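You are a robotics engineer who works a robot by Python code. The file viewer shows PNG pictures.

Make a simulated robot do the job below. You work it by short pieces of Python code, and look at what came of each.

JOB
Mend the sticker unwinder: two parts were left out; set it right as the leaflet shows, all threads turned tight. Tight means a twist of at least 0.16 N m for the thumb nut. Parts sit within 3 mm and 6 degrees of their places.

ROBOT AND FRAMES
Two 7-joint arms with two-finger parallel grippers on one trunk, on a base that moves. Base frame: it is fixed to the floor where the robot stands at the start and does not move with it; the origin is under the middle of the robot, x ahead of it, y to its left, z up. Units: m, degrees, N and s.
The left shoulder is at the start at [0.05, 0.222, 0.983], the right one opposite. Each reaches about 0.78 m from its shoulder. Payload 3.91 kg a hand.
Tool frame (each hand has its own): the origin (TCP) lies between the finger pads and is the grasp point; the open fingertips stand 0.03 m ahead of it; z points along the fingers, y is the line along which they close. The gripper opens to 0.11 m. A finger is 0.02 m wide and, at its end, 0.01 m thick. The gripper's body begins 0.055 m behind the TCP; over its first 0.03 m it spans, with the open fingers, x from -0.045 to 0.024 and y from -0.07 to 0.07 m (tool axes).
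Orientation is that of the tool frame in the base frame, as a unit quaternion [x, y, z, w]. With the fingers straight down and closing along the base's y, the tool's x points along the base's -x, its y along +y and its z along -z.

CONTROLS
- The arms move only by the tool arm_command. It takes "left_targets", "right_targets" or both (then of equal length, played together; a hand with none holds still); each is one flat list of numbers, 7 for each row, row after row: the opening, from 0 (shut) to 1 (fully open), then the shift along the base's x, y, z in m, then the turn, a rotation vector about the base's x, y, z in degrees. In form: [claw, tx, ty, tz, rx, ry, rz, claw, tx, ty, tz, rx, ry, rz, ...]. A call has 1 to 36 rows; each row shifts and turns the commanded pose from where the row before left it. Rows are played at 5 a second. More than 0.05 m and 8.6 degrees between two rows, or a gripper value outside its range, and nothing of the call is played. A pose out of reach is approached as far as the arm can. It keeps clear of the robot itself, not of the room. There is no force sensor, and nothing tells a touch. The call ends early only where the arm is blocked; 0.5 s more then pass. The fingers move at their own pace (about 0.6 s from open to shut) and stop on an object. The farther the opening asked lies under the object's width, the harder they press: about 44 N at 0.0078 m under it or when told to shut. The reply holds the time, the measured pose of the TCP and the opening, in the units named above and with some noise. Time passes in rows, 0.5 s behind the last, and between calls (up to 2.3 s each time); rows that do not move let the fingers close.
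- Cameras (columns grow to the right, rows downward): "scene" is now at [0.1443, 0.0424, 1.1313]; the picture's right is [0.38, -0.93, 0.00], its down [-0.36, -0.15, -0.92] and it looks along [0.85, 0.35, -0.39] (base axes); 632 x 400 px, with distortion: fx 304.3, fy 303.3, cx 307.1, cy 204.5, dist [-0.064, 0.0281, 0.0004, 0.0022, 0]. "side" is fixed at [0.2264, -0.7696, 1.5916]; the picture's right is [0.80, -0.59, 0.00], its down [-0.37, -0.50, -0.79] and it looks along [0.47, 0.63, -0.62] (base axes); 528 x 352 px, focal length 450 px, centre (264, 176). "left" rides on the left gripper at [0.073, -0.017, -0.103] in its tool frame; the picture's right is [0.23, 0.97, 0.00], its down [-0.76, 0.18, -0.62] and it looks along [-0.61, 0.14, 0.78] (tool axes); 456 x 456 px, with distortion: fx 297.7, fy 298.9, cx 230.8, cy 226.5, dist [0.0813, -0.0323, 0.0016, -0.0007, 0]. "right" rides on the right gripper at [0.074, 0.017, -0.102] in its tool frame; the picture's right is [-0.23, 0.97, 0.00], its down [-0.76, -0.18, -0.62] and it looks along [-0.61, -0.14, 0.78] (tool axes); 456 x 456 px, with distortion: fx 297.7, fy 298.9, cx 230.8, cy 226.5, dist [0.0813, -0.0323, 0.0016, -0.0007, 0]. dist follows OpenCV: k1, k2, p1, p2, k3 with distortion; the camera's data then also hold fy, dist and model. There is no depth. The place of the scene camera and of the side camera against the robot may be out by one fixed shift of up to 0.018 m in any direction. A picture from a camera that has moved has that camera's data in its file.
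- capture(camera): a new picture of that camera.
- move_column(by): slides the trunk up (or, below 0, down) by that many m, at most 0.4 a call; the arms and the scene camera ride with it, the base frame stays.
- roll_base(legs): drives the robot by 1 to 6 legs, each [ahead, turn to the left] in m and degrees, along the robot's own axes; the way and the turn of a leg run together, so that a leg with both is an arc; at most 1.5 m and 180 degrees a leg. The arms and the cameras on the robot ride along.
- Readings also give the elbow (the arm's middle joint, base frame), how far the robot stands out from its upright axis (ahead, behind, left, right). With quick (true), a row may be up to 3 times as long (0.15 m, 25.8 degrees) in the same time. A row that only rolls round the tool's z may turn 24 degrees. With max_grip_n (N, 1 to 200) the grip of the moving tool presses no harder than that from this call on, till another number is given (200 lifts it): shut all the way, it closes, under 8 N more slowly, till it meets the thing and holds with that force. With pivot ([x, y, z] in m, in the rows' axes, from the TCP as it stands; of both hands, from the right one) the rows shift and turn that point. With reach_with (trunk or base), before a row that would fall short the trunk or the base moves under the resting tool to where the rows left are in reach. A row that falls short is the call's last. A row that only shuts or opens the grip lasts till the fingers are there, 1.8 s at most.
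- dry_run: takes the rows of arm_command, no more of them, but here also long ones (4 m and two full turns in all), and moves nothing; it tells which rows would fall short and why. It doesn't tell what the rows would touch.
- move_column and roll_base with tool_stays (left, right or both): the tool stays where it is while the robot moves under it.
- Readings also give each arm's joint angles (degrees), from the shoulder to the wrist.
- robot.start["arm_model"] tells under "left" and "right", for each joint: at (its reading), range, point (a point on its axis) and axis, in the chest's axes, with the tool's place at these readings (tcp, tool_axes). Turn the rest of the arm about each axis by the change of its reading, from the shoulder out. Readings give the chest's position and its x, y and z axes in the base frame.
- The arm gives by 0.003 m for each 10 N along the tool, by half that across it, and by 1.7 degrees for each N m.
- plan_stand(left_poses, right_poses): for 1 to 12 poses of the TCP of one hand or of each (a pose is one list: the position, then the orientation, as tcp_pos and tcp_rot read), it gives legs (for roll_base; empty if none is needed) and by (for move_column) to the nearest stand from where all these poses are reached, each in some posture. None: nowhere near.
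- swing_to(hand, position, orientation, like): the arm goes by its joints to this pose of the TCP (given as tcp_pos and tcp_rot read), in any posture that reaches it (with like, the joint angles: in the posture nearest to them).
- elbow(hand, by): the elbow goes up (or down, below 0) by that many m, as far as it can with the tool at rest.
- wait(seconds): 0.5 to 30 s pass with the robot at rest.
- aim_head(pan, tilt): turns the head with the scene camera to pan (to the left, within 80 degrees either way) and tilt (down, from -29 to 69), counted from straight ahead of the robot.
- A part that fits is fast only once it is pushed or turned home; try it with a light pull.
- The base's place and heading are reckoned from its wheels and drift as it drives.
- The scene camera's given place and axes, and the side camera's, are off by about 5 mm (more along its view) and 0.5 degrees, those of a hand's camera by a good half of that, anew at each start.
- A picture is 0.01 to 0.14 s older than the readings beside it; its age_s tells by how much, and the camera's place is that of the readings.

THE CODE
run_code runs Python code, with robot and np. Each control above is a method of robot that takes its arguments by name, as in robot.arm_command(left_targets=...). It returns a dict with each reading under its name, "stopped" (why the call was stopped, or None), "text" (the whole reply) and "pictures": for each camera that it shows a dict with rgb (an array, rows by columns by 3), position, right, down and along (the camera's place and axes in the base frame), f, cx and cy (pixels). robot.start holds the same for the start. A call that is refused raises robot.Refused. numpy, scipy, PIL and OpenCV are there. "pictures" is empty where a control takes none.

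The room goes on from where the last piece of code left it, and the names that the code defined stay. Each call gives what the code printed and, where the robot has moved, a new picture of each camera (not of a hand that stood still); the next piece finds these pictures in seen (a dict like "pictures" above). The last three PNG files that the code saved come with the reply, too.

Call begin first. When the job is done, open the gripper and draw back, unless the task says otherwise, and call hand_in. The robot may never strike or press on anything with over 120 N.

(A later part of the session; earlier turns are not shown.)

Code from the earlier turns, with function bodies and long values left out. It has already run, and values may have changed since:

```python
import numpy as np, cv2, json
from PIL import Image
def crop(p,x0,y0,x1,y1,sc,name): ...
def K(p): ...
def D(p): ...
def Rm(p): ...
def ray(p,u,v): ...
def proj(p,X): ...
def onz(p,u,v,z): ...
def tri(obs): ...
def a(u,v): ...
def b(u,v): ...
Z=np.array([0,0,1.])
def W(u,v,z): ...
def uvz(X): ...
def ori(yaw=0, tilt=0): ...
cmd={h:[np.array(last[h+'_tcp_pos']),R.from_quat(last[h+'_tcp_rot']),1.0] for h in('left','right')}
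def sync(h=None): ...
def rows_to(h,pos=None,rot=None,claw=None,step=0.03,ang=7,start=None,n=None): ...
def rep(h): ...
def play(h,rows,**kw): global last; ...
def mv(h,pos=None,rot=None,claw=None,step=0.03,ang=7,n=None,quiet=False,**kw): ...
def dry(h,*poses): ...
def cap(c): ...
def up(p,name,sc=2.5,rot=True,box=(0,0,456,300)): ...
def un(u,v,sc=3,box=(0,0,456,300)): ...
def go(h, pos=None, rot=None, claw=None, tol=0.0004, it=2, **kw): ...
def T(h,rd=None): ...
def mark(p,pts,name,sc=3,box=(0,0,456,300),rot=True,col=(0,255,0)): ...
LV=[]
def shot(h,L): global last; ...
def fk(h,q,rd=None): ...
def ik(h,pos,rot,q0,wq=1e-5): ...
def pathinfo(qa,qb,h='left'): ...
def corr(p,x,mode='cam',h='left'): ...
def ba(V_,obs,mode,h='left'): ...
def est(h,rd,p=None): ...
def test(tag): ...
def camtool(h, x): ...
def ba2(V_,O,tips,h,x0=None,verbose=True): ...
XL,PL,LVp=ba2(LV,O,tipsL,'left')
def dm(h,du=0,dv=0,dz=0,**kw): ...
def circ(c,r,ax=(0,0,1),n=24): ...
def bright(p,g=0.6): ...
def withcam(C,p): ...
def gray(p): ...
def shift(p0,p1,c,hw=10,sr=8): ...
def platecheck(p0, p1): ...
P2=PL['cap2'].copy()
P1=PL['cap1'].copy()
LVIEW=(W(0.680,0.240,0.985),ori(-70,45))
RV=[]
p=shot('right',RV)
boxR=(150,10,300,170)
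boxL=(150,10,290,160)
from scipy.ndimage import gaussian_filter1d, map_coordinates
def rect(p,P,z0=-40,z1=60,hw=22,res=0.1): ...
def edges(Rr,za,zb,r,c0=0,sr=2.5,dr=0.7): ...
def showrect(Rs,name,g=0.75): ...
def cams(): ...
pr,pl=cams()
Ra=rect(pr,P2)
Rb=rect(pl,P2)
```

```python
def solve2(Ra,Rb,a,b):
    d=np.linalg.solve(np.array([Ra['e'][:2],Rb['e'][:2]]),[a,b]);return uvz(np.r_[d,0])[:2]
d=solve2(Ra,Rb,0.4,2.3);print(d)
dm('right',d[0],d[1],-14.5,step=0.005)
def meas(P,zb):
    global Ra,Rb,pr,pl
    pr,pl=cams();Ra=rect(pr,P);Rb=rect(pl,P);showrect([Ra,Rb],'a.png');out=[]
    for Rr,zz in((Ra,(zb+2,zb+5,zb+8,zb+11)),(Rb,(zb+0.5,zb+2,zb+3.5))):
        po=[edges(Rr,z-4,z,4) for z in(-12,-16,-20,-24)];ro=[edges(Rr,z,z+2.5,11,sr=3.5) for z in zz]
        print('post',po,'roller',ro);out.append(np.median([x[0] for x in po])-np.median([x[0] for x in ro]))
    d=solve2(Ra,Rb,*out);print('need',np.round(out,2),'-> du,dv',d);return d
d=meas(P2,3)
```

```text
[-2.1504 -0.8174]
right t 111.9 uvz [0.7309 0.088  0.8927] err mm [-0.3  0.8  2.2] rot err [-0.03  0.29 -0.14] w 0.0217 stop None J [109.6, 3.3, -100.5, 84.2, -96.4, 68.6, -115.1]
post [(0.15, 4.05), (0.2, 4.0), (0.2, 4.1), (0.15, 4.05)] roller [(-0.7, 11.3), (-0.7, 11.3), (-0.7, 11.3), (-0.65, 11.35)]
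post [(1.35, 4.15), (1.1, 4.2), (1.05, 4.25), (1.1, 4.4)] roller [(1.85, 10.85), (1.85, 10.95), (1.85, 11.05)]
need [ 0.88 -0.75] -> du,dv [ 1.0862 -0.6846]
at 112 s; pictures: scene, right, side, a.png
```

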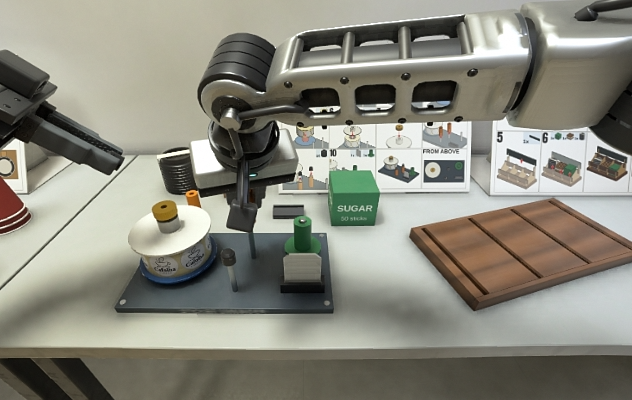

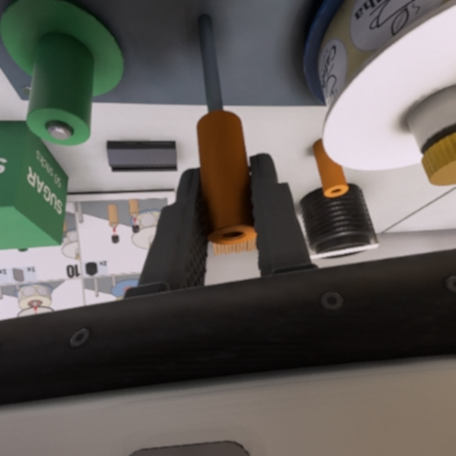

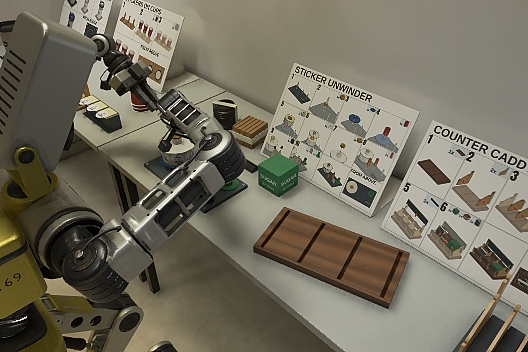

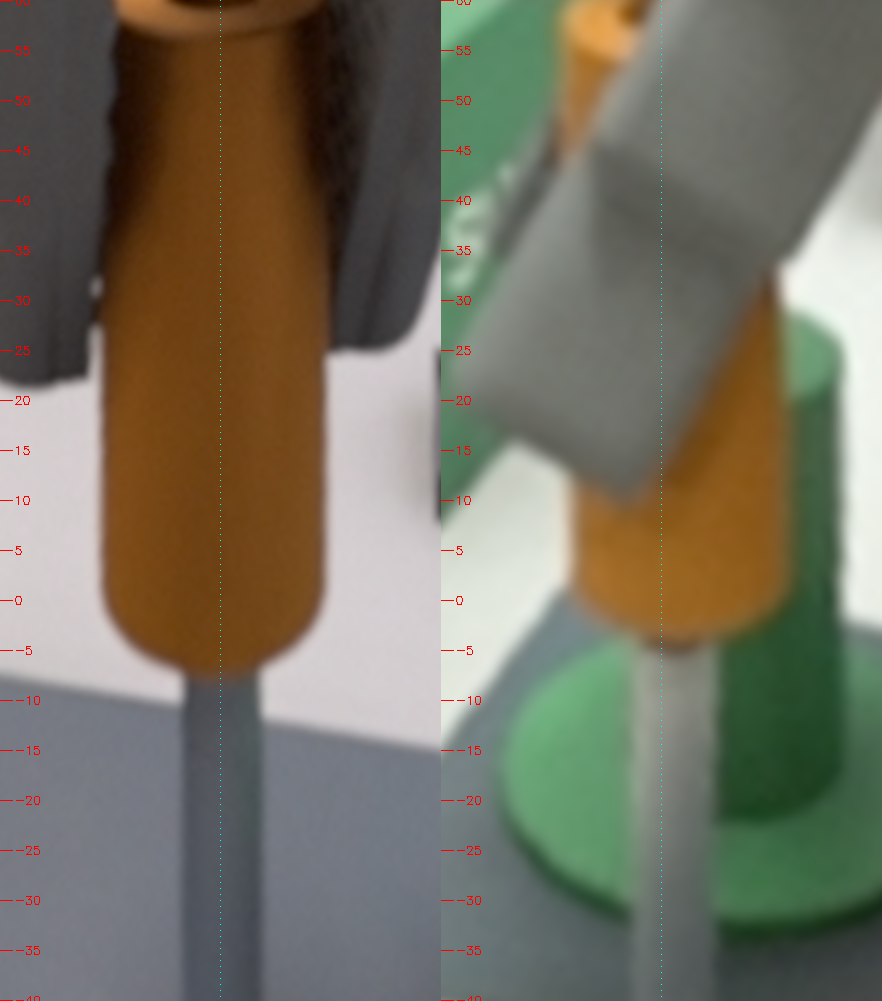

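```python
dm('right',d[0]*0.8,d[1]*0.8,-2)
d=meas(P2,1)
if np.linalg.norm(d)>0.3:
    dm('right',d[0]*0.8,d[1]*0.8,0);d=meas(P2,1)
```

```text
right t 113.0 uvz [0.7322 0.0865 0.89  ] err mm [ 0.2 -0.2  1.5] rot err [-0.03  0.29 -0.14] w 0.0217 stop None J [109.4, 3.2, -100.7, 84.1, -96.6, 68.4, -115.2]
post [(0.6, 4.0), (0.65, 3.95), (0.7, 4.0), (0.65, 4.05)] roller [(-0.0, 11.0), (-0.0, 11.0), (-0.0, 11.0), (-0.0, 11.0)]
post [(1.35, 4.15), (1.0, 4.2), (1.1, 4.2), (1.15, 4.25)] roller [(0.8, 11.1), (0.95, 11.05), (0.95, 11.05)]
need [0.65 0.18] -> du,dv [ 0.0735 -0.648 ]
right t 114.0 uvz [0.7318 0.0851 0.892 ] err mm [-0.3 -1.   3.5] rot err [ 0.02  0.07 -0.16] w 0.0217 stop None J [109.5, 3.5, -100.6, 84.1, -96.5, 68.5, -115.5]
post [(-0.5, 4.0), (-0.5, 4.0), (-0.5, 4.0), (-0.5, 4.0)] roller [(0.85, 10.95), (0.8, 11.0), (0.85, 10.95), (0.85, 10.95)]
post [(1.3, 4.1), (1.05, 4.25), (1.05, 4.25), (1.25, 4.35)] roller [(0.35, 10.85), (0.35, 10.95), (0.4, 10.9)]
need [-1.35  0.8 ] -> du,dv [-1.3129  1.1115]
at 115 s; pictures: scene, side, a.png
```

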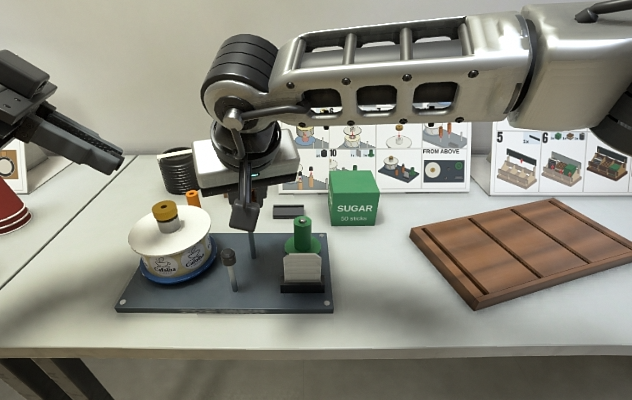

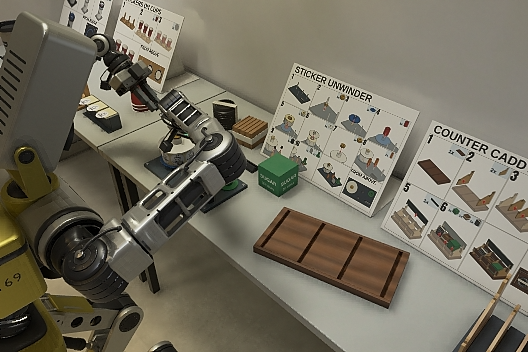

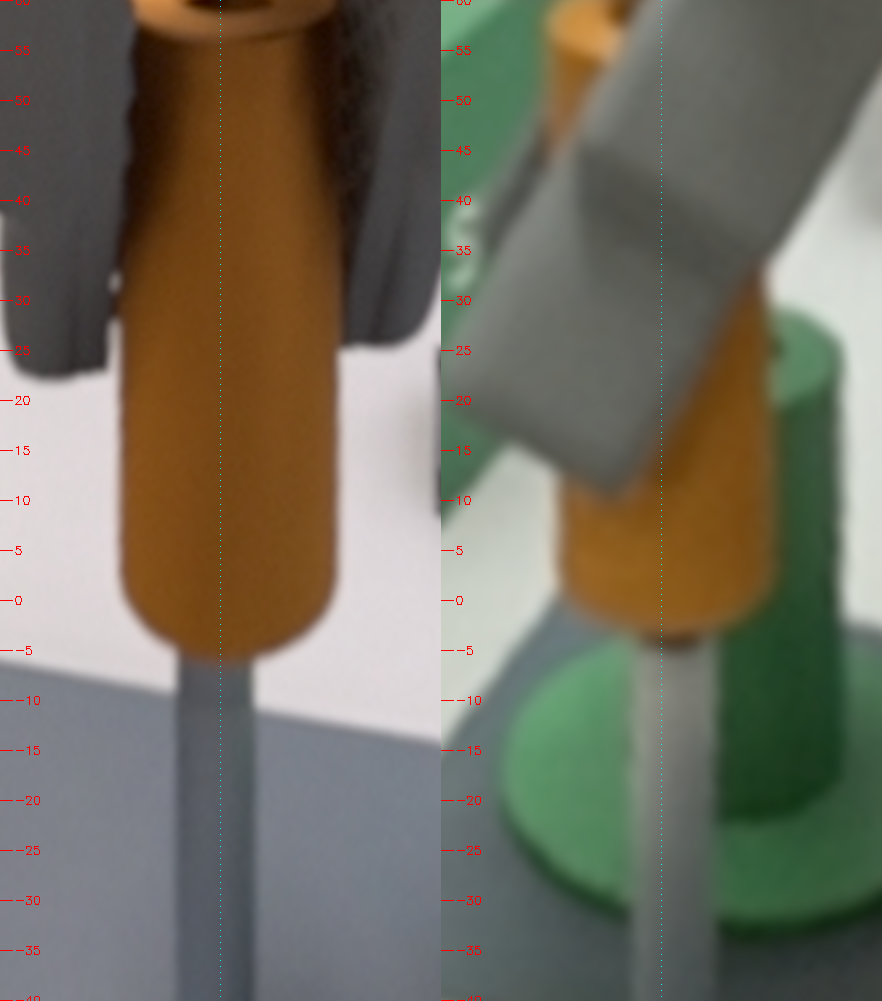

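```python
def appr(h,du=0,dv=0,dz=0,off=(0,2,6)):
    tgt=cmd[h][0]+W(du,dv,dz)*0.001
    r1,st=rows_to(h,tgt+W(*off)*0.001,n=1);r0,st=rows_to(h,start=st,n=1);r2,st=rows_to(h,tgt,start=st,n=3)
    ok=play(h,r1+r0+r2);cmd[h]=st;rep(h)
appr('right',0,0.5,0);d=meas(P2,1)
for i in range(3):
    if np.linalg.norm(d)<0.3: break
    appr('right',d[0]*0.9,d[1]*0.9,0);d=meas(P2,1)
```

```text
right t 116.0 uvz [0.7314 0.0864 0.89  ] err mm [-0.7 -0.2  1.5] rot err [-0.05  0.17 -0.4 ] w 0.0217 stop None J [110.1, 3.3, -101.7, 84.3, -95.8, 67.5, -115.0]
post [(-0.0, 4.0), (-0.1, 4.0), (-0.1, 4.0), (-0.1, 4.0)] roller [(0.7, 11.0), (0.7, 11.1), (0.7, 11.1), (0.75, 11.05)]
post [(1.35, 4.15), (1.1, 4.2), (1.1, 4.2), (1.55, 4.55)] roller [(0.85, 11.05), (1.0, 11.0), (1.0, 11.0)]
need [-0.8   0.23] -> du,dv [-0.5297  0.7089]
right t 117.7 uvz [0.7313 0.0882 0.8912] err mm [-0.3  1.   2.7] rot err [-0.08  0.16 -0.29] w 0.0217 stop None J [110.2, 3.1, -101.6, 84.1, -95.7, 67.7, -115.2]
post [(-0.3, 4.0), (-0.35, 4.05), (-0.3, 4.0), (-0.2, 4.0)] roller [(-0.4, 11.1), (-0.35, 11.15), (-0.3, 11.1), (-0.3, 11.1)]
post [(1.25, 4.15), (1.05, 4.15), (1.0, 4.2), (1.2, 4.3)] roller [(0.65, 11.05), (0.7, 11.1), (0.75, 10.95)]
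need [0.02 0.43] -> du,dv [-0.4155 -0.1061]
right t 119.4 uvz [0.7303 0.087  0.8912] err mm [-0.9 -0.1  2.7] rot err [-0.08  0.16 -0.29] w 0.0217 stop None J [110.1, 3.1, -101.6, 84.2, -95.8, 67.7, -114.9]
post [(-1.15, 4.05), (-1.05, 4.05), (-1.1, 4.0), (-1.1, 4.0)] roller [(-1.85, 11.15), (-1.8, 11.2), (-1.8, 11.2), (-1.8, 11.2)]
post [(1.3, 4.1), (1.05, 4.25), (1.05, 4.25), (1.15, 4.25)] roller [(1.25, 10.95), (1.25, 10.95), (1.2, 11.0)]
need [ 0.7  -0.15] -> du,dv [ 0.4191 -0.6357]
right t 121.4 uvz [0.7317 0.0861 0.891 ] err mm [ 0.1 -0.5  2.5] rot err [-0.08  0.16 -0.29] w 0.0217 stop None J [110.1, 3.5, -101.6, 84.4, -95.8, 67.7, -115.2]
post [(0.55, 3.95), (0.6, 4.0), (0.65, 3.95), (0.65, 3.95)] roller [(2.35, 10.95), (2.3, 11.0), (2.3, 11.0), (2.3, 11.0)]
post [(1.35, 4.15), (1.05, 4.15), (1.15, 4.25), (1.15, 4.25)] roller [(1.25, 10.85), (1.3, 11.0), (1.25, 10.95)]
need [-1.67 -0.1 ] -> du,dv [-0.5386  1.5971]
at 122 s; pictures: scene, side, a.png
```

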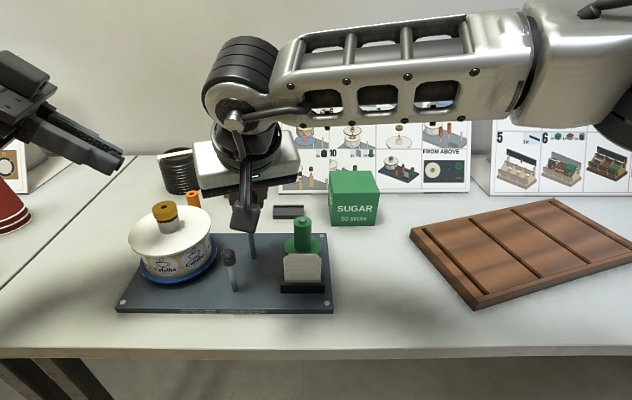

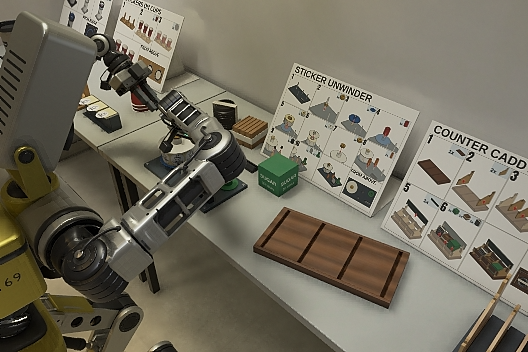

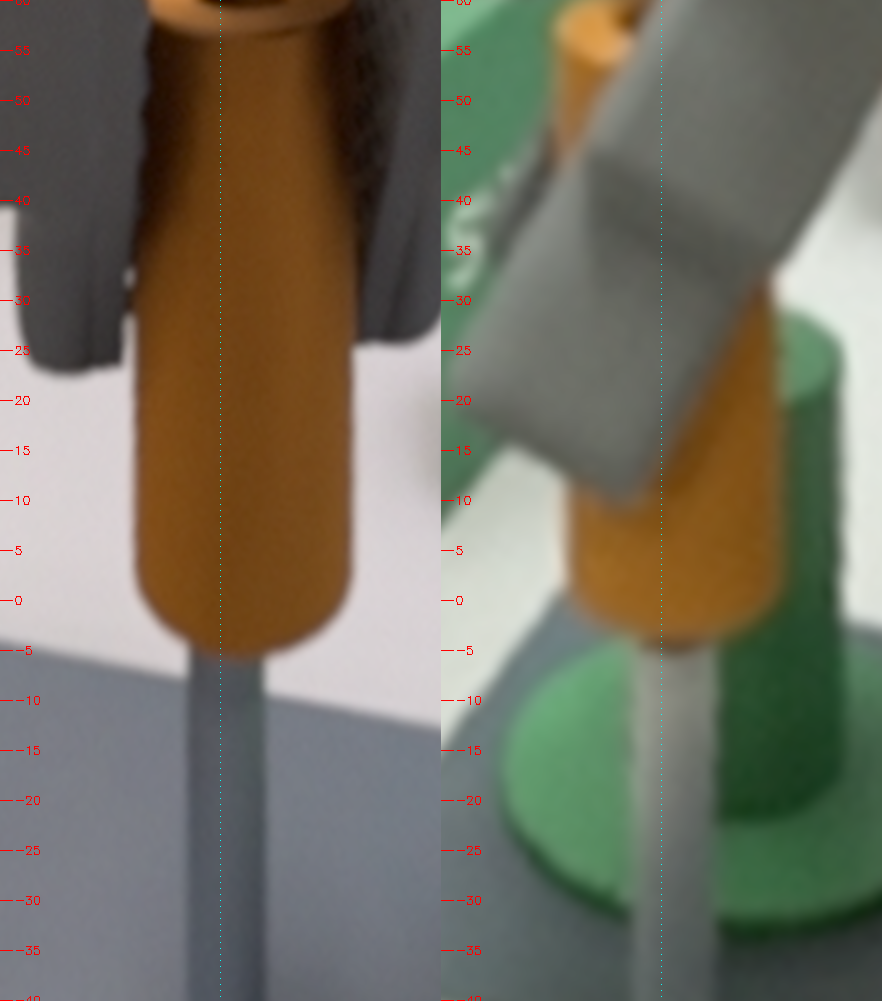

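```python
pr0=pr
dm('right',-0.3,0.9,-2);d=meas(P2,0)
showrect([Ra,Rb],'b.png')
if np.linalg.norm(d)<1.0:
    dm('right',d[0]*0.4,d[1]*0.4,-2);d=meas(P2,-2)
    print('roller in hand',shift(pr0,pr,(231,234),14))
```

```text
right t 122.3 uvz [0.73   0.0867 0.8897] err mm [-1.3 -0.8  3.2] rot err [-0.03  0.29 -0.14] w 0.0217 stop None J [110.1, 3.3, -101.6, 84.5, -96.0, 67.6, -114.9]
post [(0.05, 3.95), (0.05, 4.05), (-0.0, 4.0), (-0.0, 4.0)] roller [(0.45, 11.15), (0.5, 11.2), (0.5, 11.2), (0.55, 11.15)]
post [(1.35, 4.15), (1.05, 4.25), (1.0, 4.2), (1.25, 4.45)] roller [(1.7, 11.2), (1.8, 11.0), (1.85, 10.85)]
need [-0.48 -0.65] -> du,dv [0.4673 0.5779]
right t 123.3 uvz [0.7316 0.0859 0.8873] err mm [ 0.1 -1.8  2.8] rot err [-0.08  0.16 -0.29] w 0.0217 stop None J [109.8, 3.3, -101.8, 84.3, -96.2, 67.4, -114.9]
post [(0.65, 3.95), (0.6, 4.0), (0.6, 4.0), (0.6, 4.0)] roller [(1.2, 11.0), (1.2, 11.0), (1.25, 11.05), (1.2, 11.0)]
post [(1.3, 4.2), (1.0, 4.2), (1.1, 4.2), (1.15, 4.25)] roller [(0.3, 11.5), (0.75, 11.15), (0.85, 11.05)]
need [-0.6   0.38] -> du,dv [-0.6026  0.4892]
roller in hand [-0.41  0.    0.99]
at 124 s; pictures: scene, right, side, b.png, a.png
```

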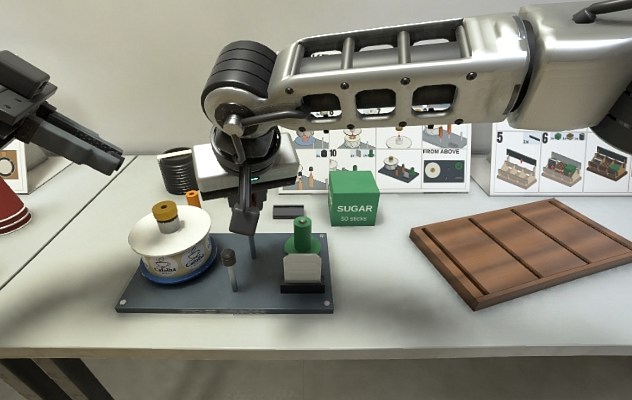

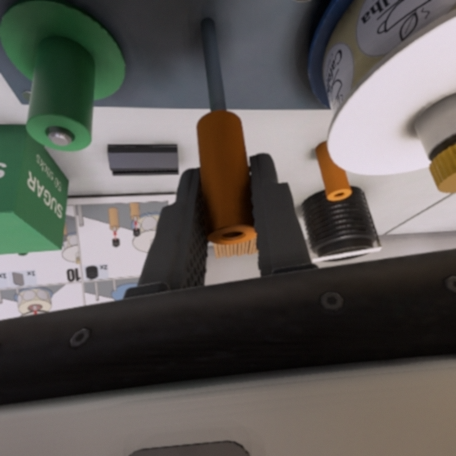

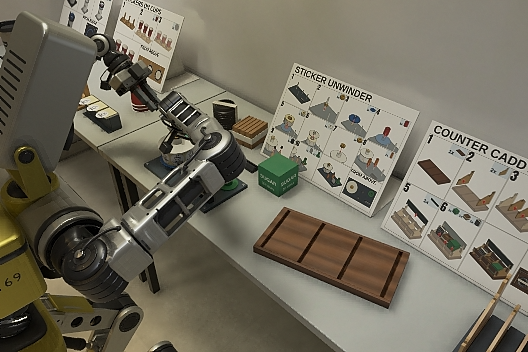

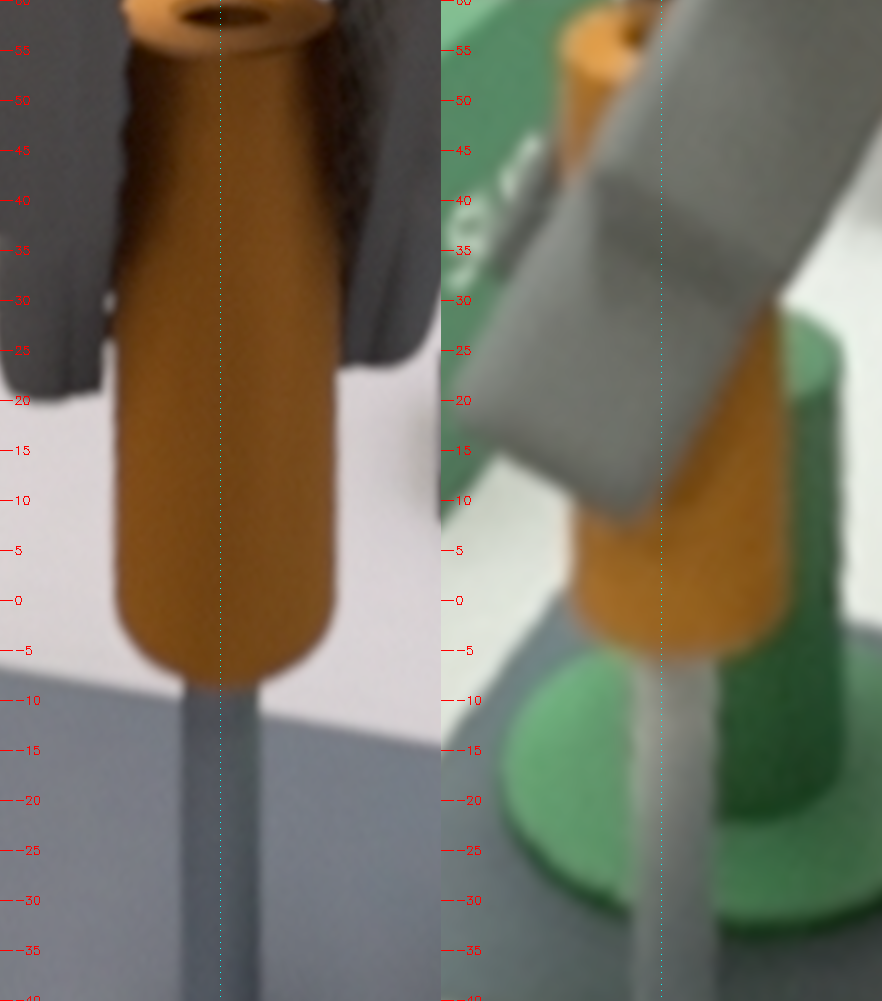

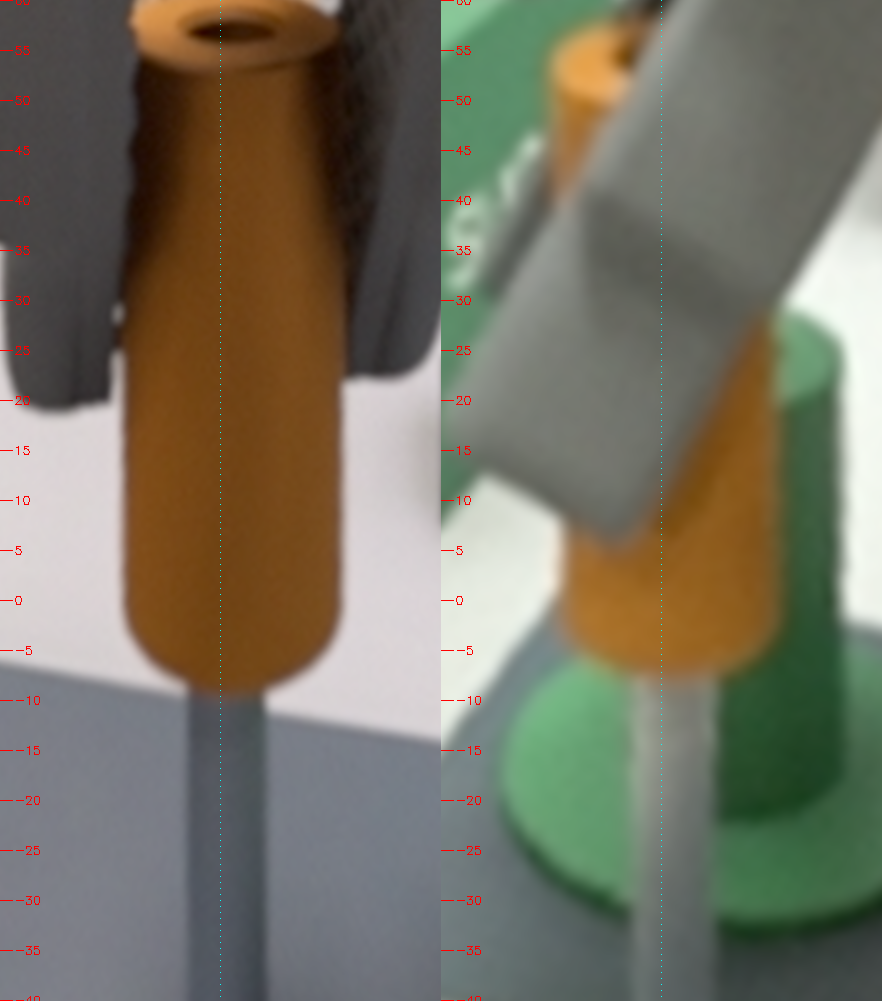

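```python
pl_a=pl
dm('right',-0.3,0.45,-2.5,n=2);d=meas(P2,-4);showrect([Ra,Rb],'b.png')
print('roller in hand',shift(pr0,pr,(231,234),14),shift(pr0,pr,(219,116),14))
dm('right',0,0,-2.5,n=2);d=meas(P2,-6)
print('roller in hand',shift(pr0,pr,(231,234),14),shift(pr0,pr,(219,116),14))
```

```text
right t 124.6 uvz [0.7305 0.0871 0.8857] err mm [-0.7 -1.1  3.7] rot err [-0.08  0.16 -0.29] w 0.0217 stop None J [109.6, 3.0, -101.9, 84.3, -96.4, 67.3, -114.7]
post [(0.65, 3.95), (0.55, 3.95), (0.6, 4.0), (0.65, 3.95)] roller [(0.2, 11.0), (0.2, 11.0), (0.2, 11.0), (0.2, 11.0)]
post [(1.3, 4.2), (1.05, 4.15), (0.95, 4.15), (1.05, 4.55)] roller [(-0.3, 11.7), (0.15, 11.65), (0.7, 11.2)]
need [0.42 0.9 ] -> du,dv [-0.7365 -0.5789]
roller in hand [-0.64  0.15  0.99] [-3.18  2.04  0.79]
right t 125.6 uvz [0.732  0.0877 0.8827] err mm [ 0.8 -0.4  3.2] rot err [-0.08  0.16 -0.29] w 0.0217 stop None J [109.4, 3.1, -102.2, 84.5, -96.7, 67.0, -114.4]
post [(2.47, 4.7), (-0.6, 4.0), (-0.6, 4.0), (-0.55, 4.05)] roller [(-0.9, 11.2), (-0.9, 11.2), (-0.9, 11.2), (-0.9, 11.2)]
post [(2.25, 3.35), (1.05, 4.25), (1.05, 4.25), (1.9, 3.8)] roller [(1.05, 11.05), (-0.45, 11.7), (-0.0, 11.7)]
need [0.33 1.48] -> du,dv [-1.3536 -0.5871]
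roller in hand [-0.38  0.03  0.99] [-2.86  0.17  0.82]
at 126 s; pictures: scene, right, side, b.png, a.png
```

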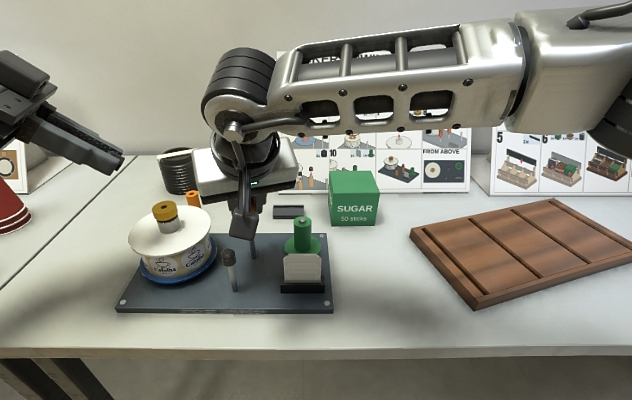

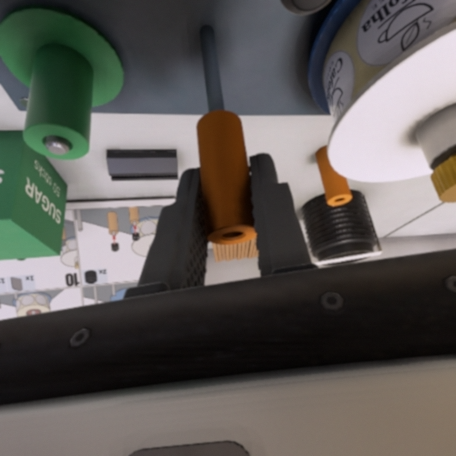

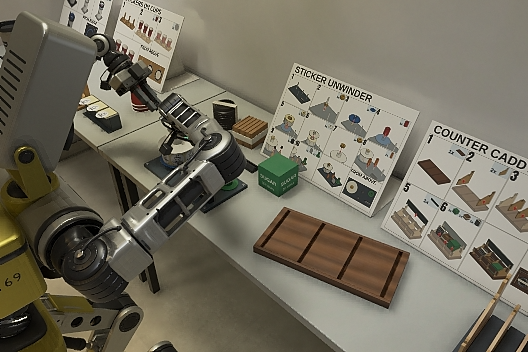

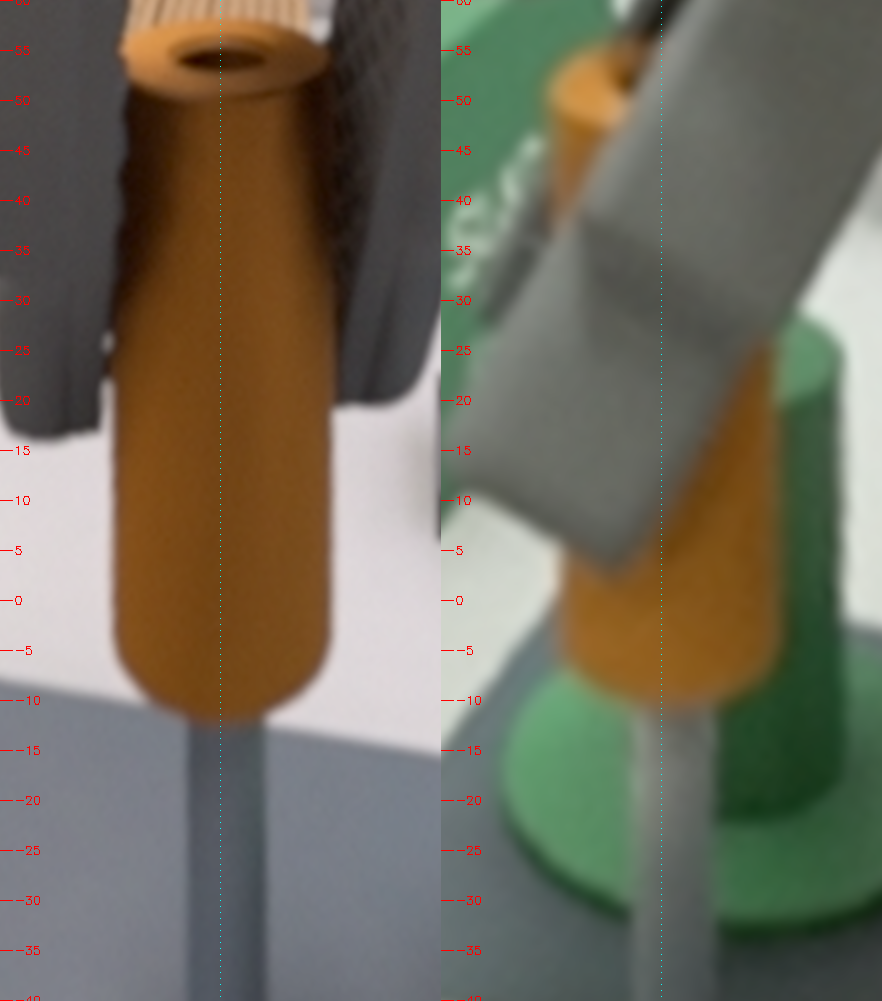

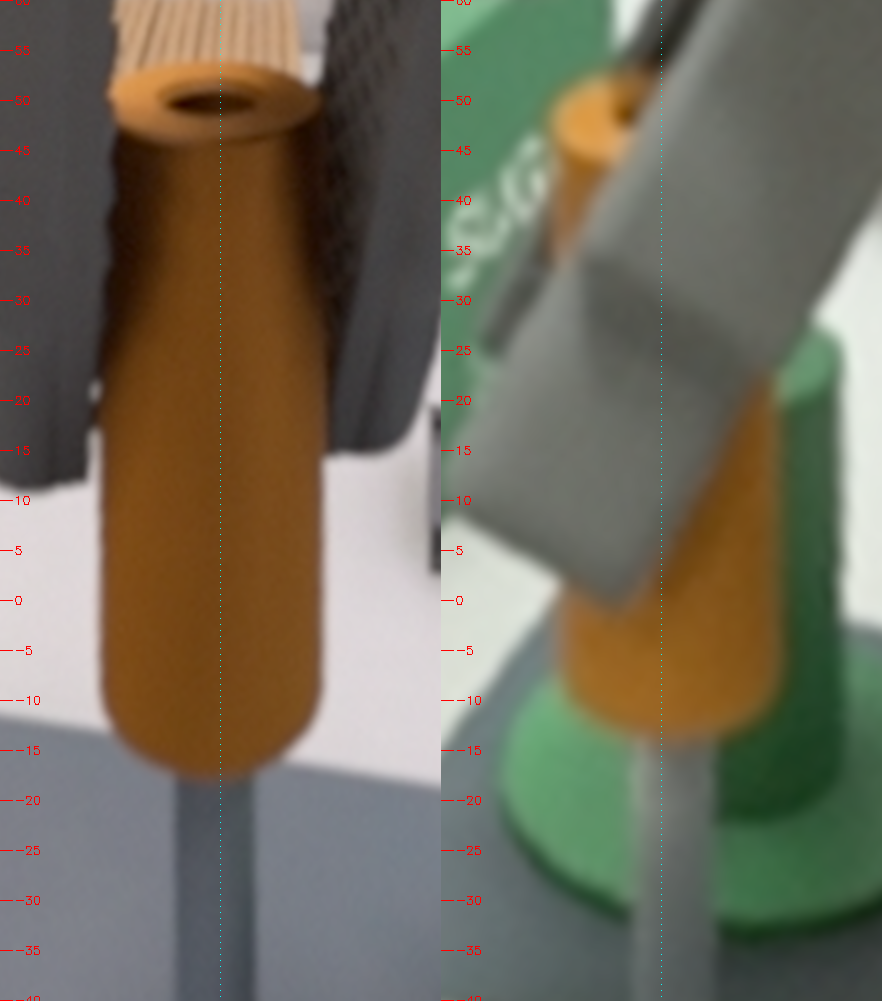

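```python
ps1=cap('scene')
dm('right',0,0,-20,step=0.003,max_grip_n=6);pr=cap('right')
print('roller in hand',shift(pr0,pr,(231,234),14))
dm('right',0,0,-22,step=0.003);pr=cap('right');pl=cap('left')
print('roller in hand',shift(pr0,pr,(231,234),14))
up(bright(pl,0.8),'a.png',4,box=(80,0,380,200));crop(bright(cap('scene'),0.8),110,150,350,320,5,'b.png')
```

```text
right t 127.9 uvz [0.7312 0.0887 0.8616] err mm [-0.   0.6  2.1] rot err [-0.14  0.26 -0.17] w 0.0218 stop None J [107.5, 2.8, -103.7, 85.0, -98.8, 65.5, -113.0]
roller in hand [-1.67 -0.04  0.94]
right t 129.7 uvz [0.7306 0.0881 0.8386] err mm [-0.6 -0.1  1.1] rot err [-0.14  0.26 -0.17] w 0.0218 stop None J [105.6, 2.6, -105.5, 85.7, -101.4, 63.7, -110.9]
roller in hand [1.19 0.25 0.98]
at 130 s; pictures: scene, right, side, a.png, b.png
```

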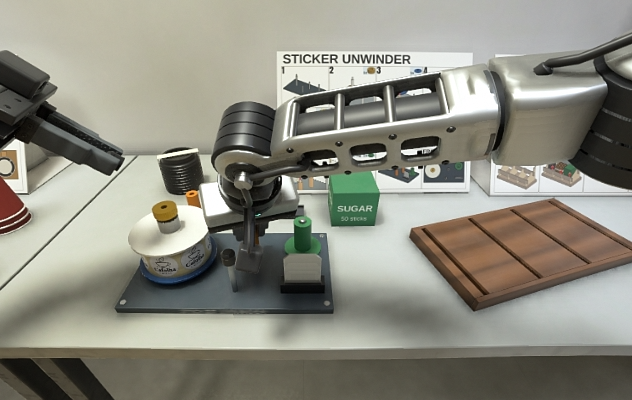

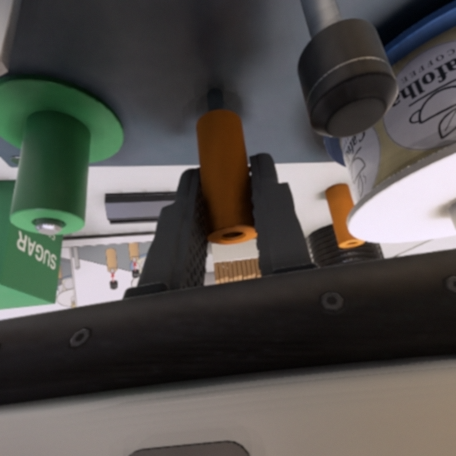

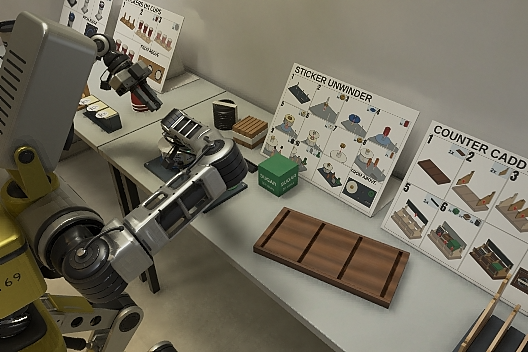

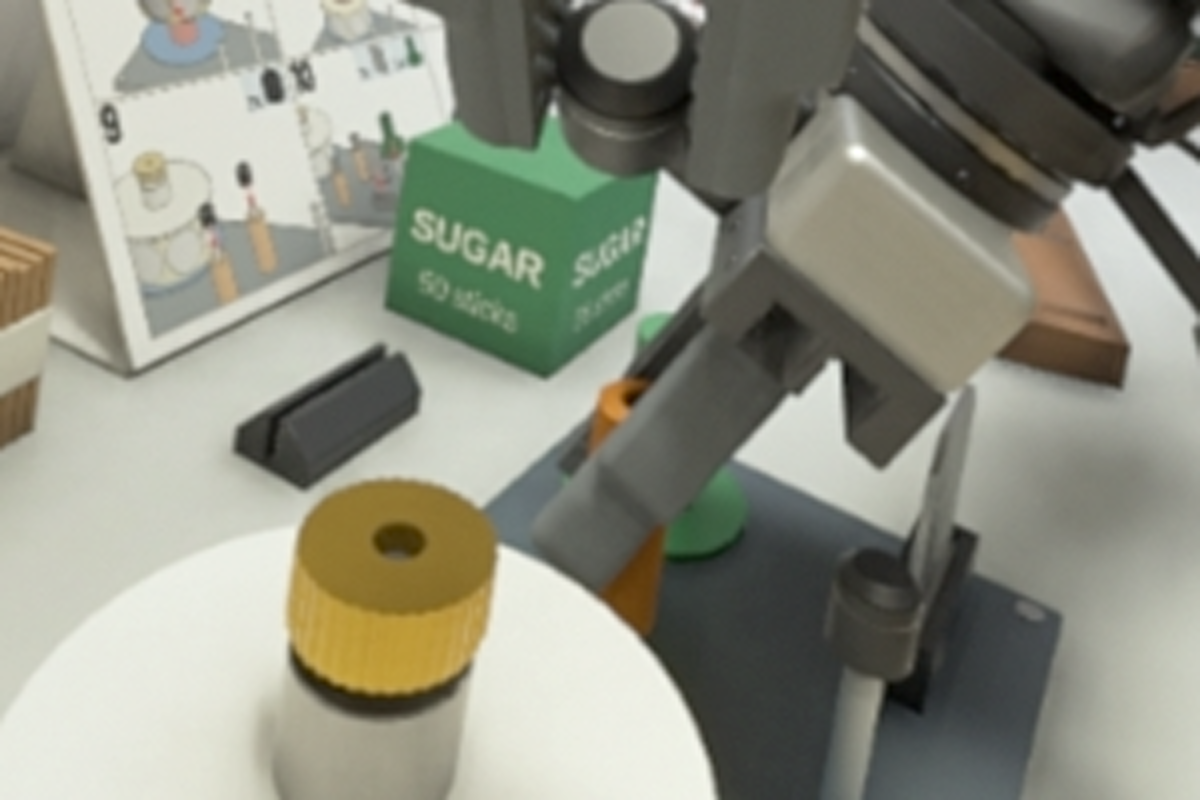

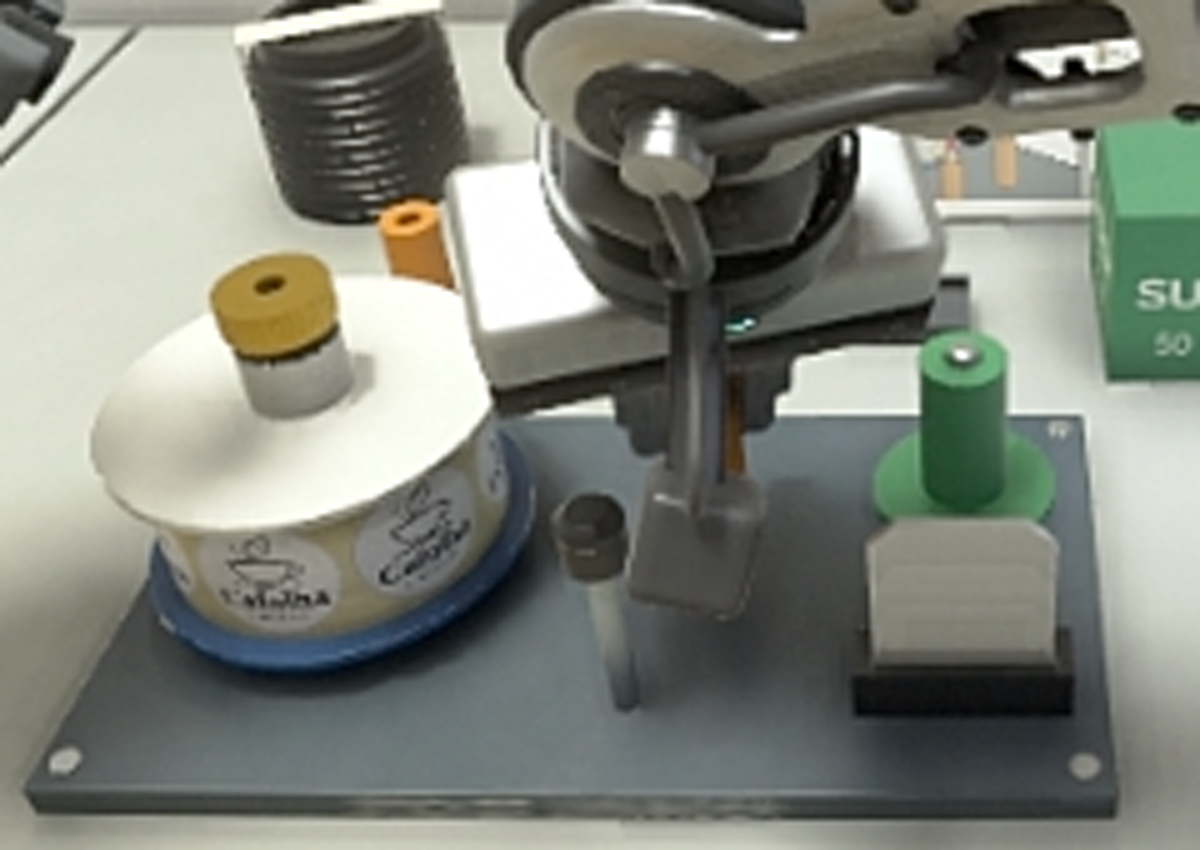

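```python
dm('right',0,0,-19.5,step=0.003);pr=cap('right');up(bright(pr,0.7),'a.png',5,box=(120,60,330,270))
mv('right',claw=0.31,n=1);last=robot.wait(seconds=0.5)
pr=cap('right');up(bright(pr,0.7),'b.png',5,box=(120,60,330,270))
```

```text
right t 131.4 uvz [0.7311 0.0879 0.8203] err mm [-0.1 -0.2  2.3] rot err [-0.19  0.14 -0.32] w 0.0217 stop None J [103.7, 2.1, -107.0, 85.6, -103.5, 62.3, -109.6]
right t 132.0 uvz [0.7316 0.0873 0.8188] err mm [ 0.4 -0.9  0.8] rot err [-0.19  0.14 -0.32] w 0.0336 stop None J [103.6, 2.0, -107.0, 85.3, -103.5, 62.3, -109.7]
at 133 s; pictures: scene, right, side, a.png, b.png
```

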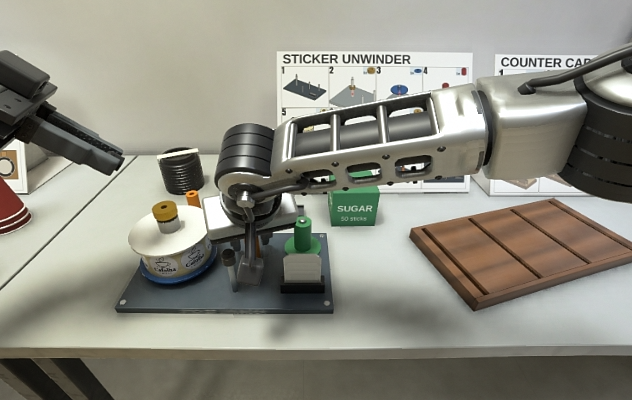

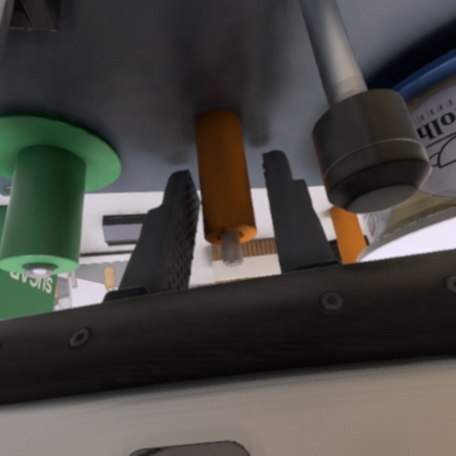

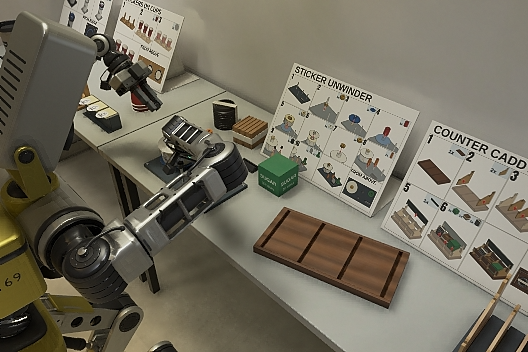

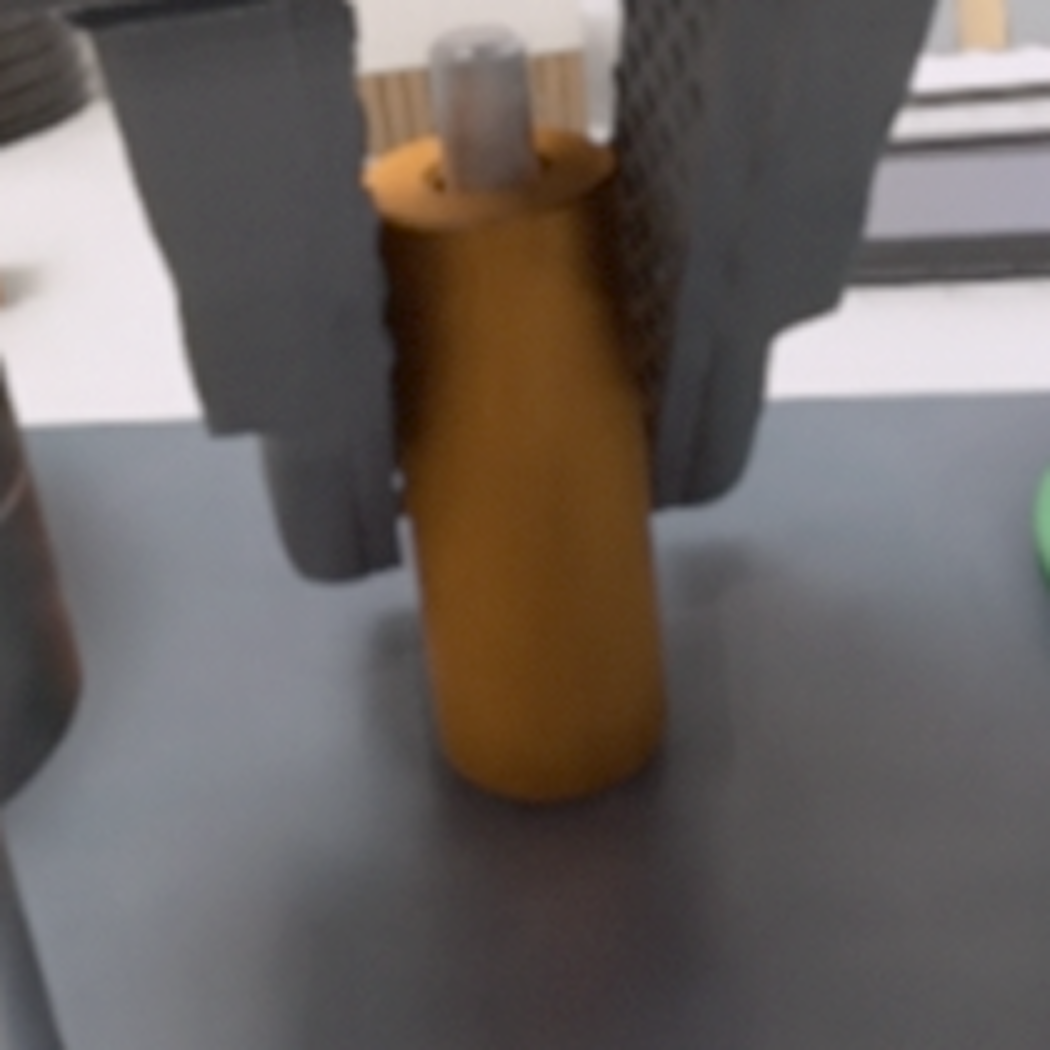

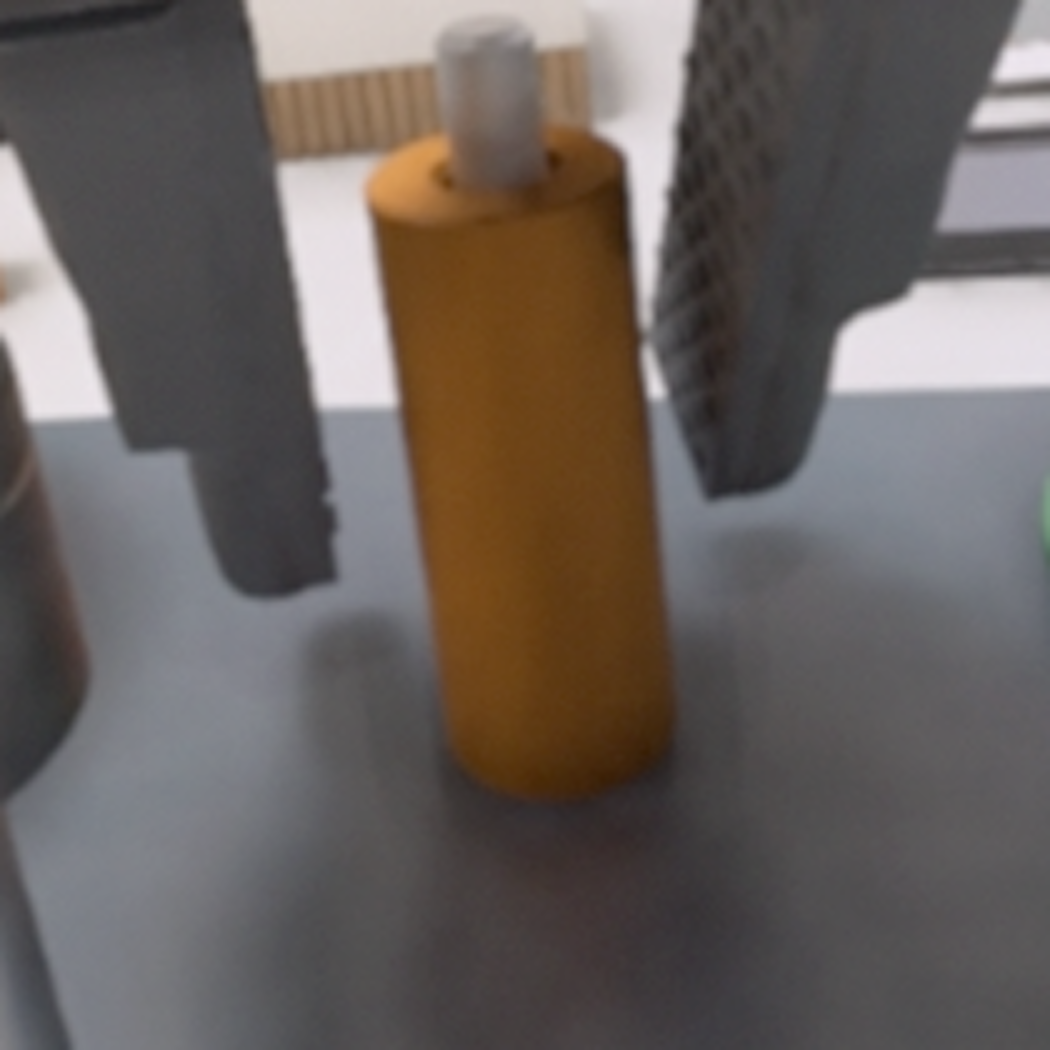

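```python
dm('right',0,0,90,step=0.012)
mv('right',W(0.68,-0.16,0.97),ori(20,30))
robot.wait(seconds=0.5)
print(np.array(platecheck(ps1,cap('scene'))).ravel())
dry('left',(W(0.68,0.335,0.95),ori(0,0)),(W(0.68,0.335,0.80),ori(0,0)))
mv('left',W(0.68,0.335,0.95),ori(0,0))
mv('left',W(0.68,0.335,0.83),ori(0,0),step=0.02)
p=shot('left',LV);up(bright(p,0.9),'a.png',3)
```

```text
right t 134.6 uvz [0.7301 0.0878 0.9092] err mm [-1.  -0.4  1.2] rot err [-0.19  0.14 -0.32] w 0.0336 stop None J [111.2, 3.1, -99.7, 83.0, -94.3, 69.7, -116.6]
right t 136.9 uvz [ 0.6805 -0.1609  0.9728] err mm [ 0.5 -0.9  2.8] rot err [-0.11  0.16 -0.18] w 0.0336 stop None J [121.8, 51.3, -97.1, 115.5, -85.6, 76.3, -134.0]
[-0.19  0.    0.01 -0.02  0.14 -0.08]
every row is in reach
left t 140.3 uvz [0.6797 0.3336 0.9505] err mm [-0.3 -1.4  0.5] rot err [ 0.37 -0.32  0.21] w 0.0171 stop None J [105.3, 58.8, -82.0, 90.5, 98.1, -110.9, 33.8]
left t 142.0 uvz [0.6801 0.337  0.8294] err mm [ 0.1  2.  -0.6] rot err [ 0.37 -0.32  0.1 ] w 0.0171 stop None J [92.4, 64.0, -87.2, 97.9, 91.2, -94.5, 34.1]
at 143 s; pictures: scene, right, left, side, a.png
```

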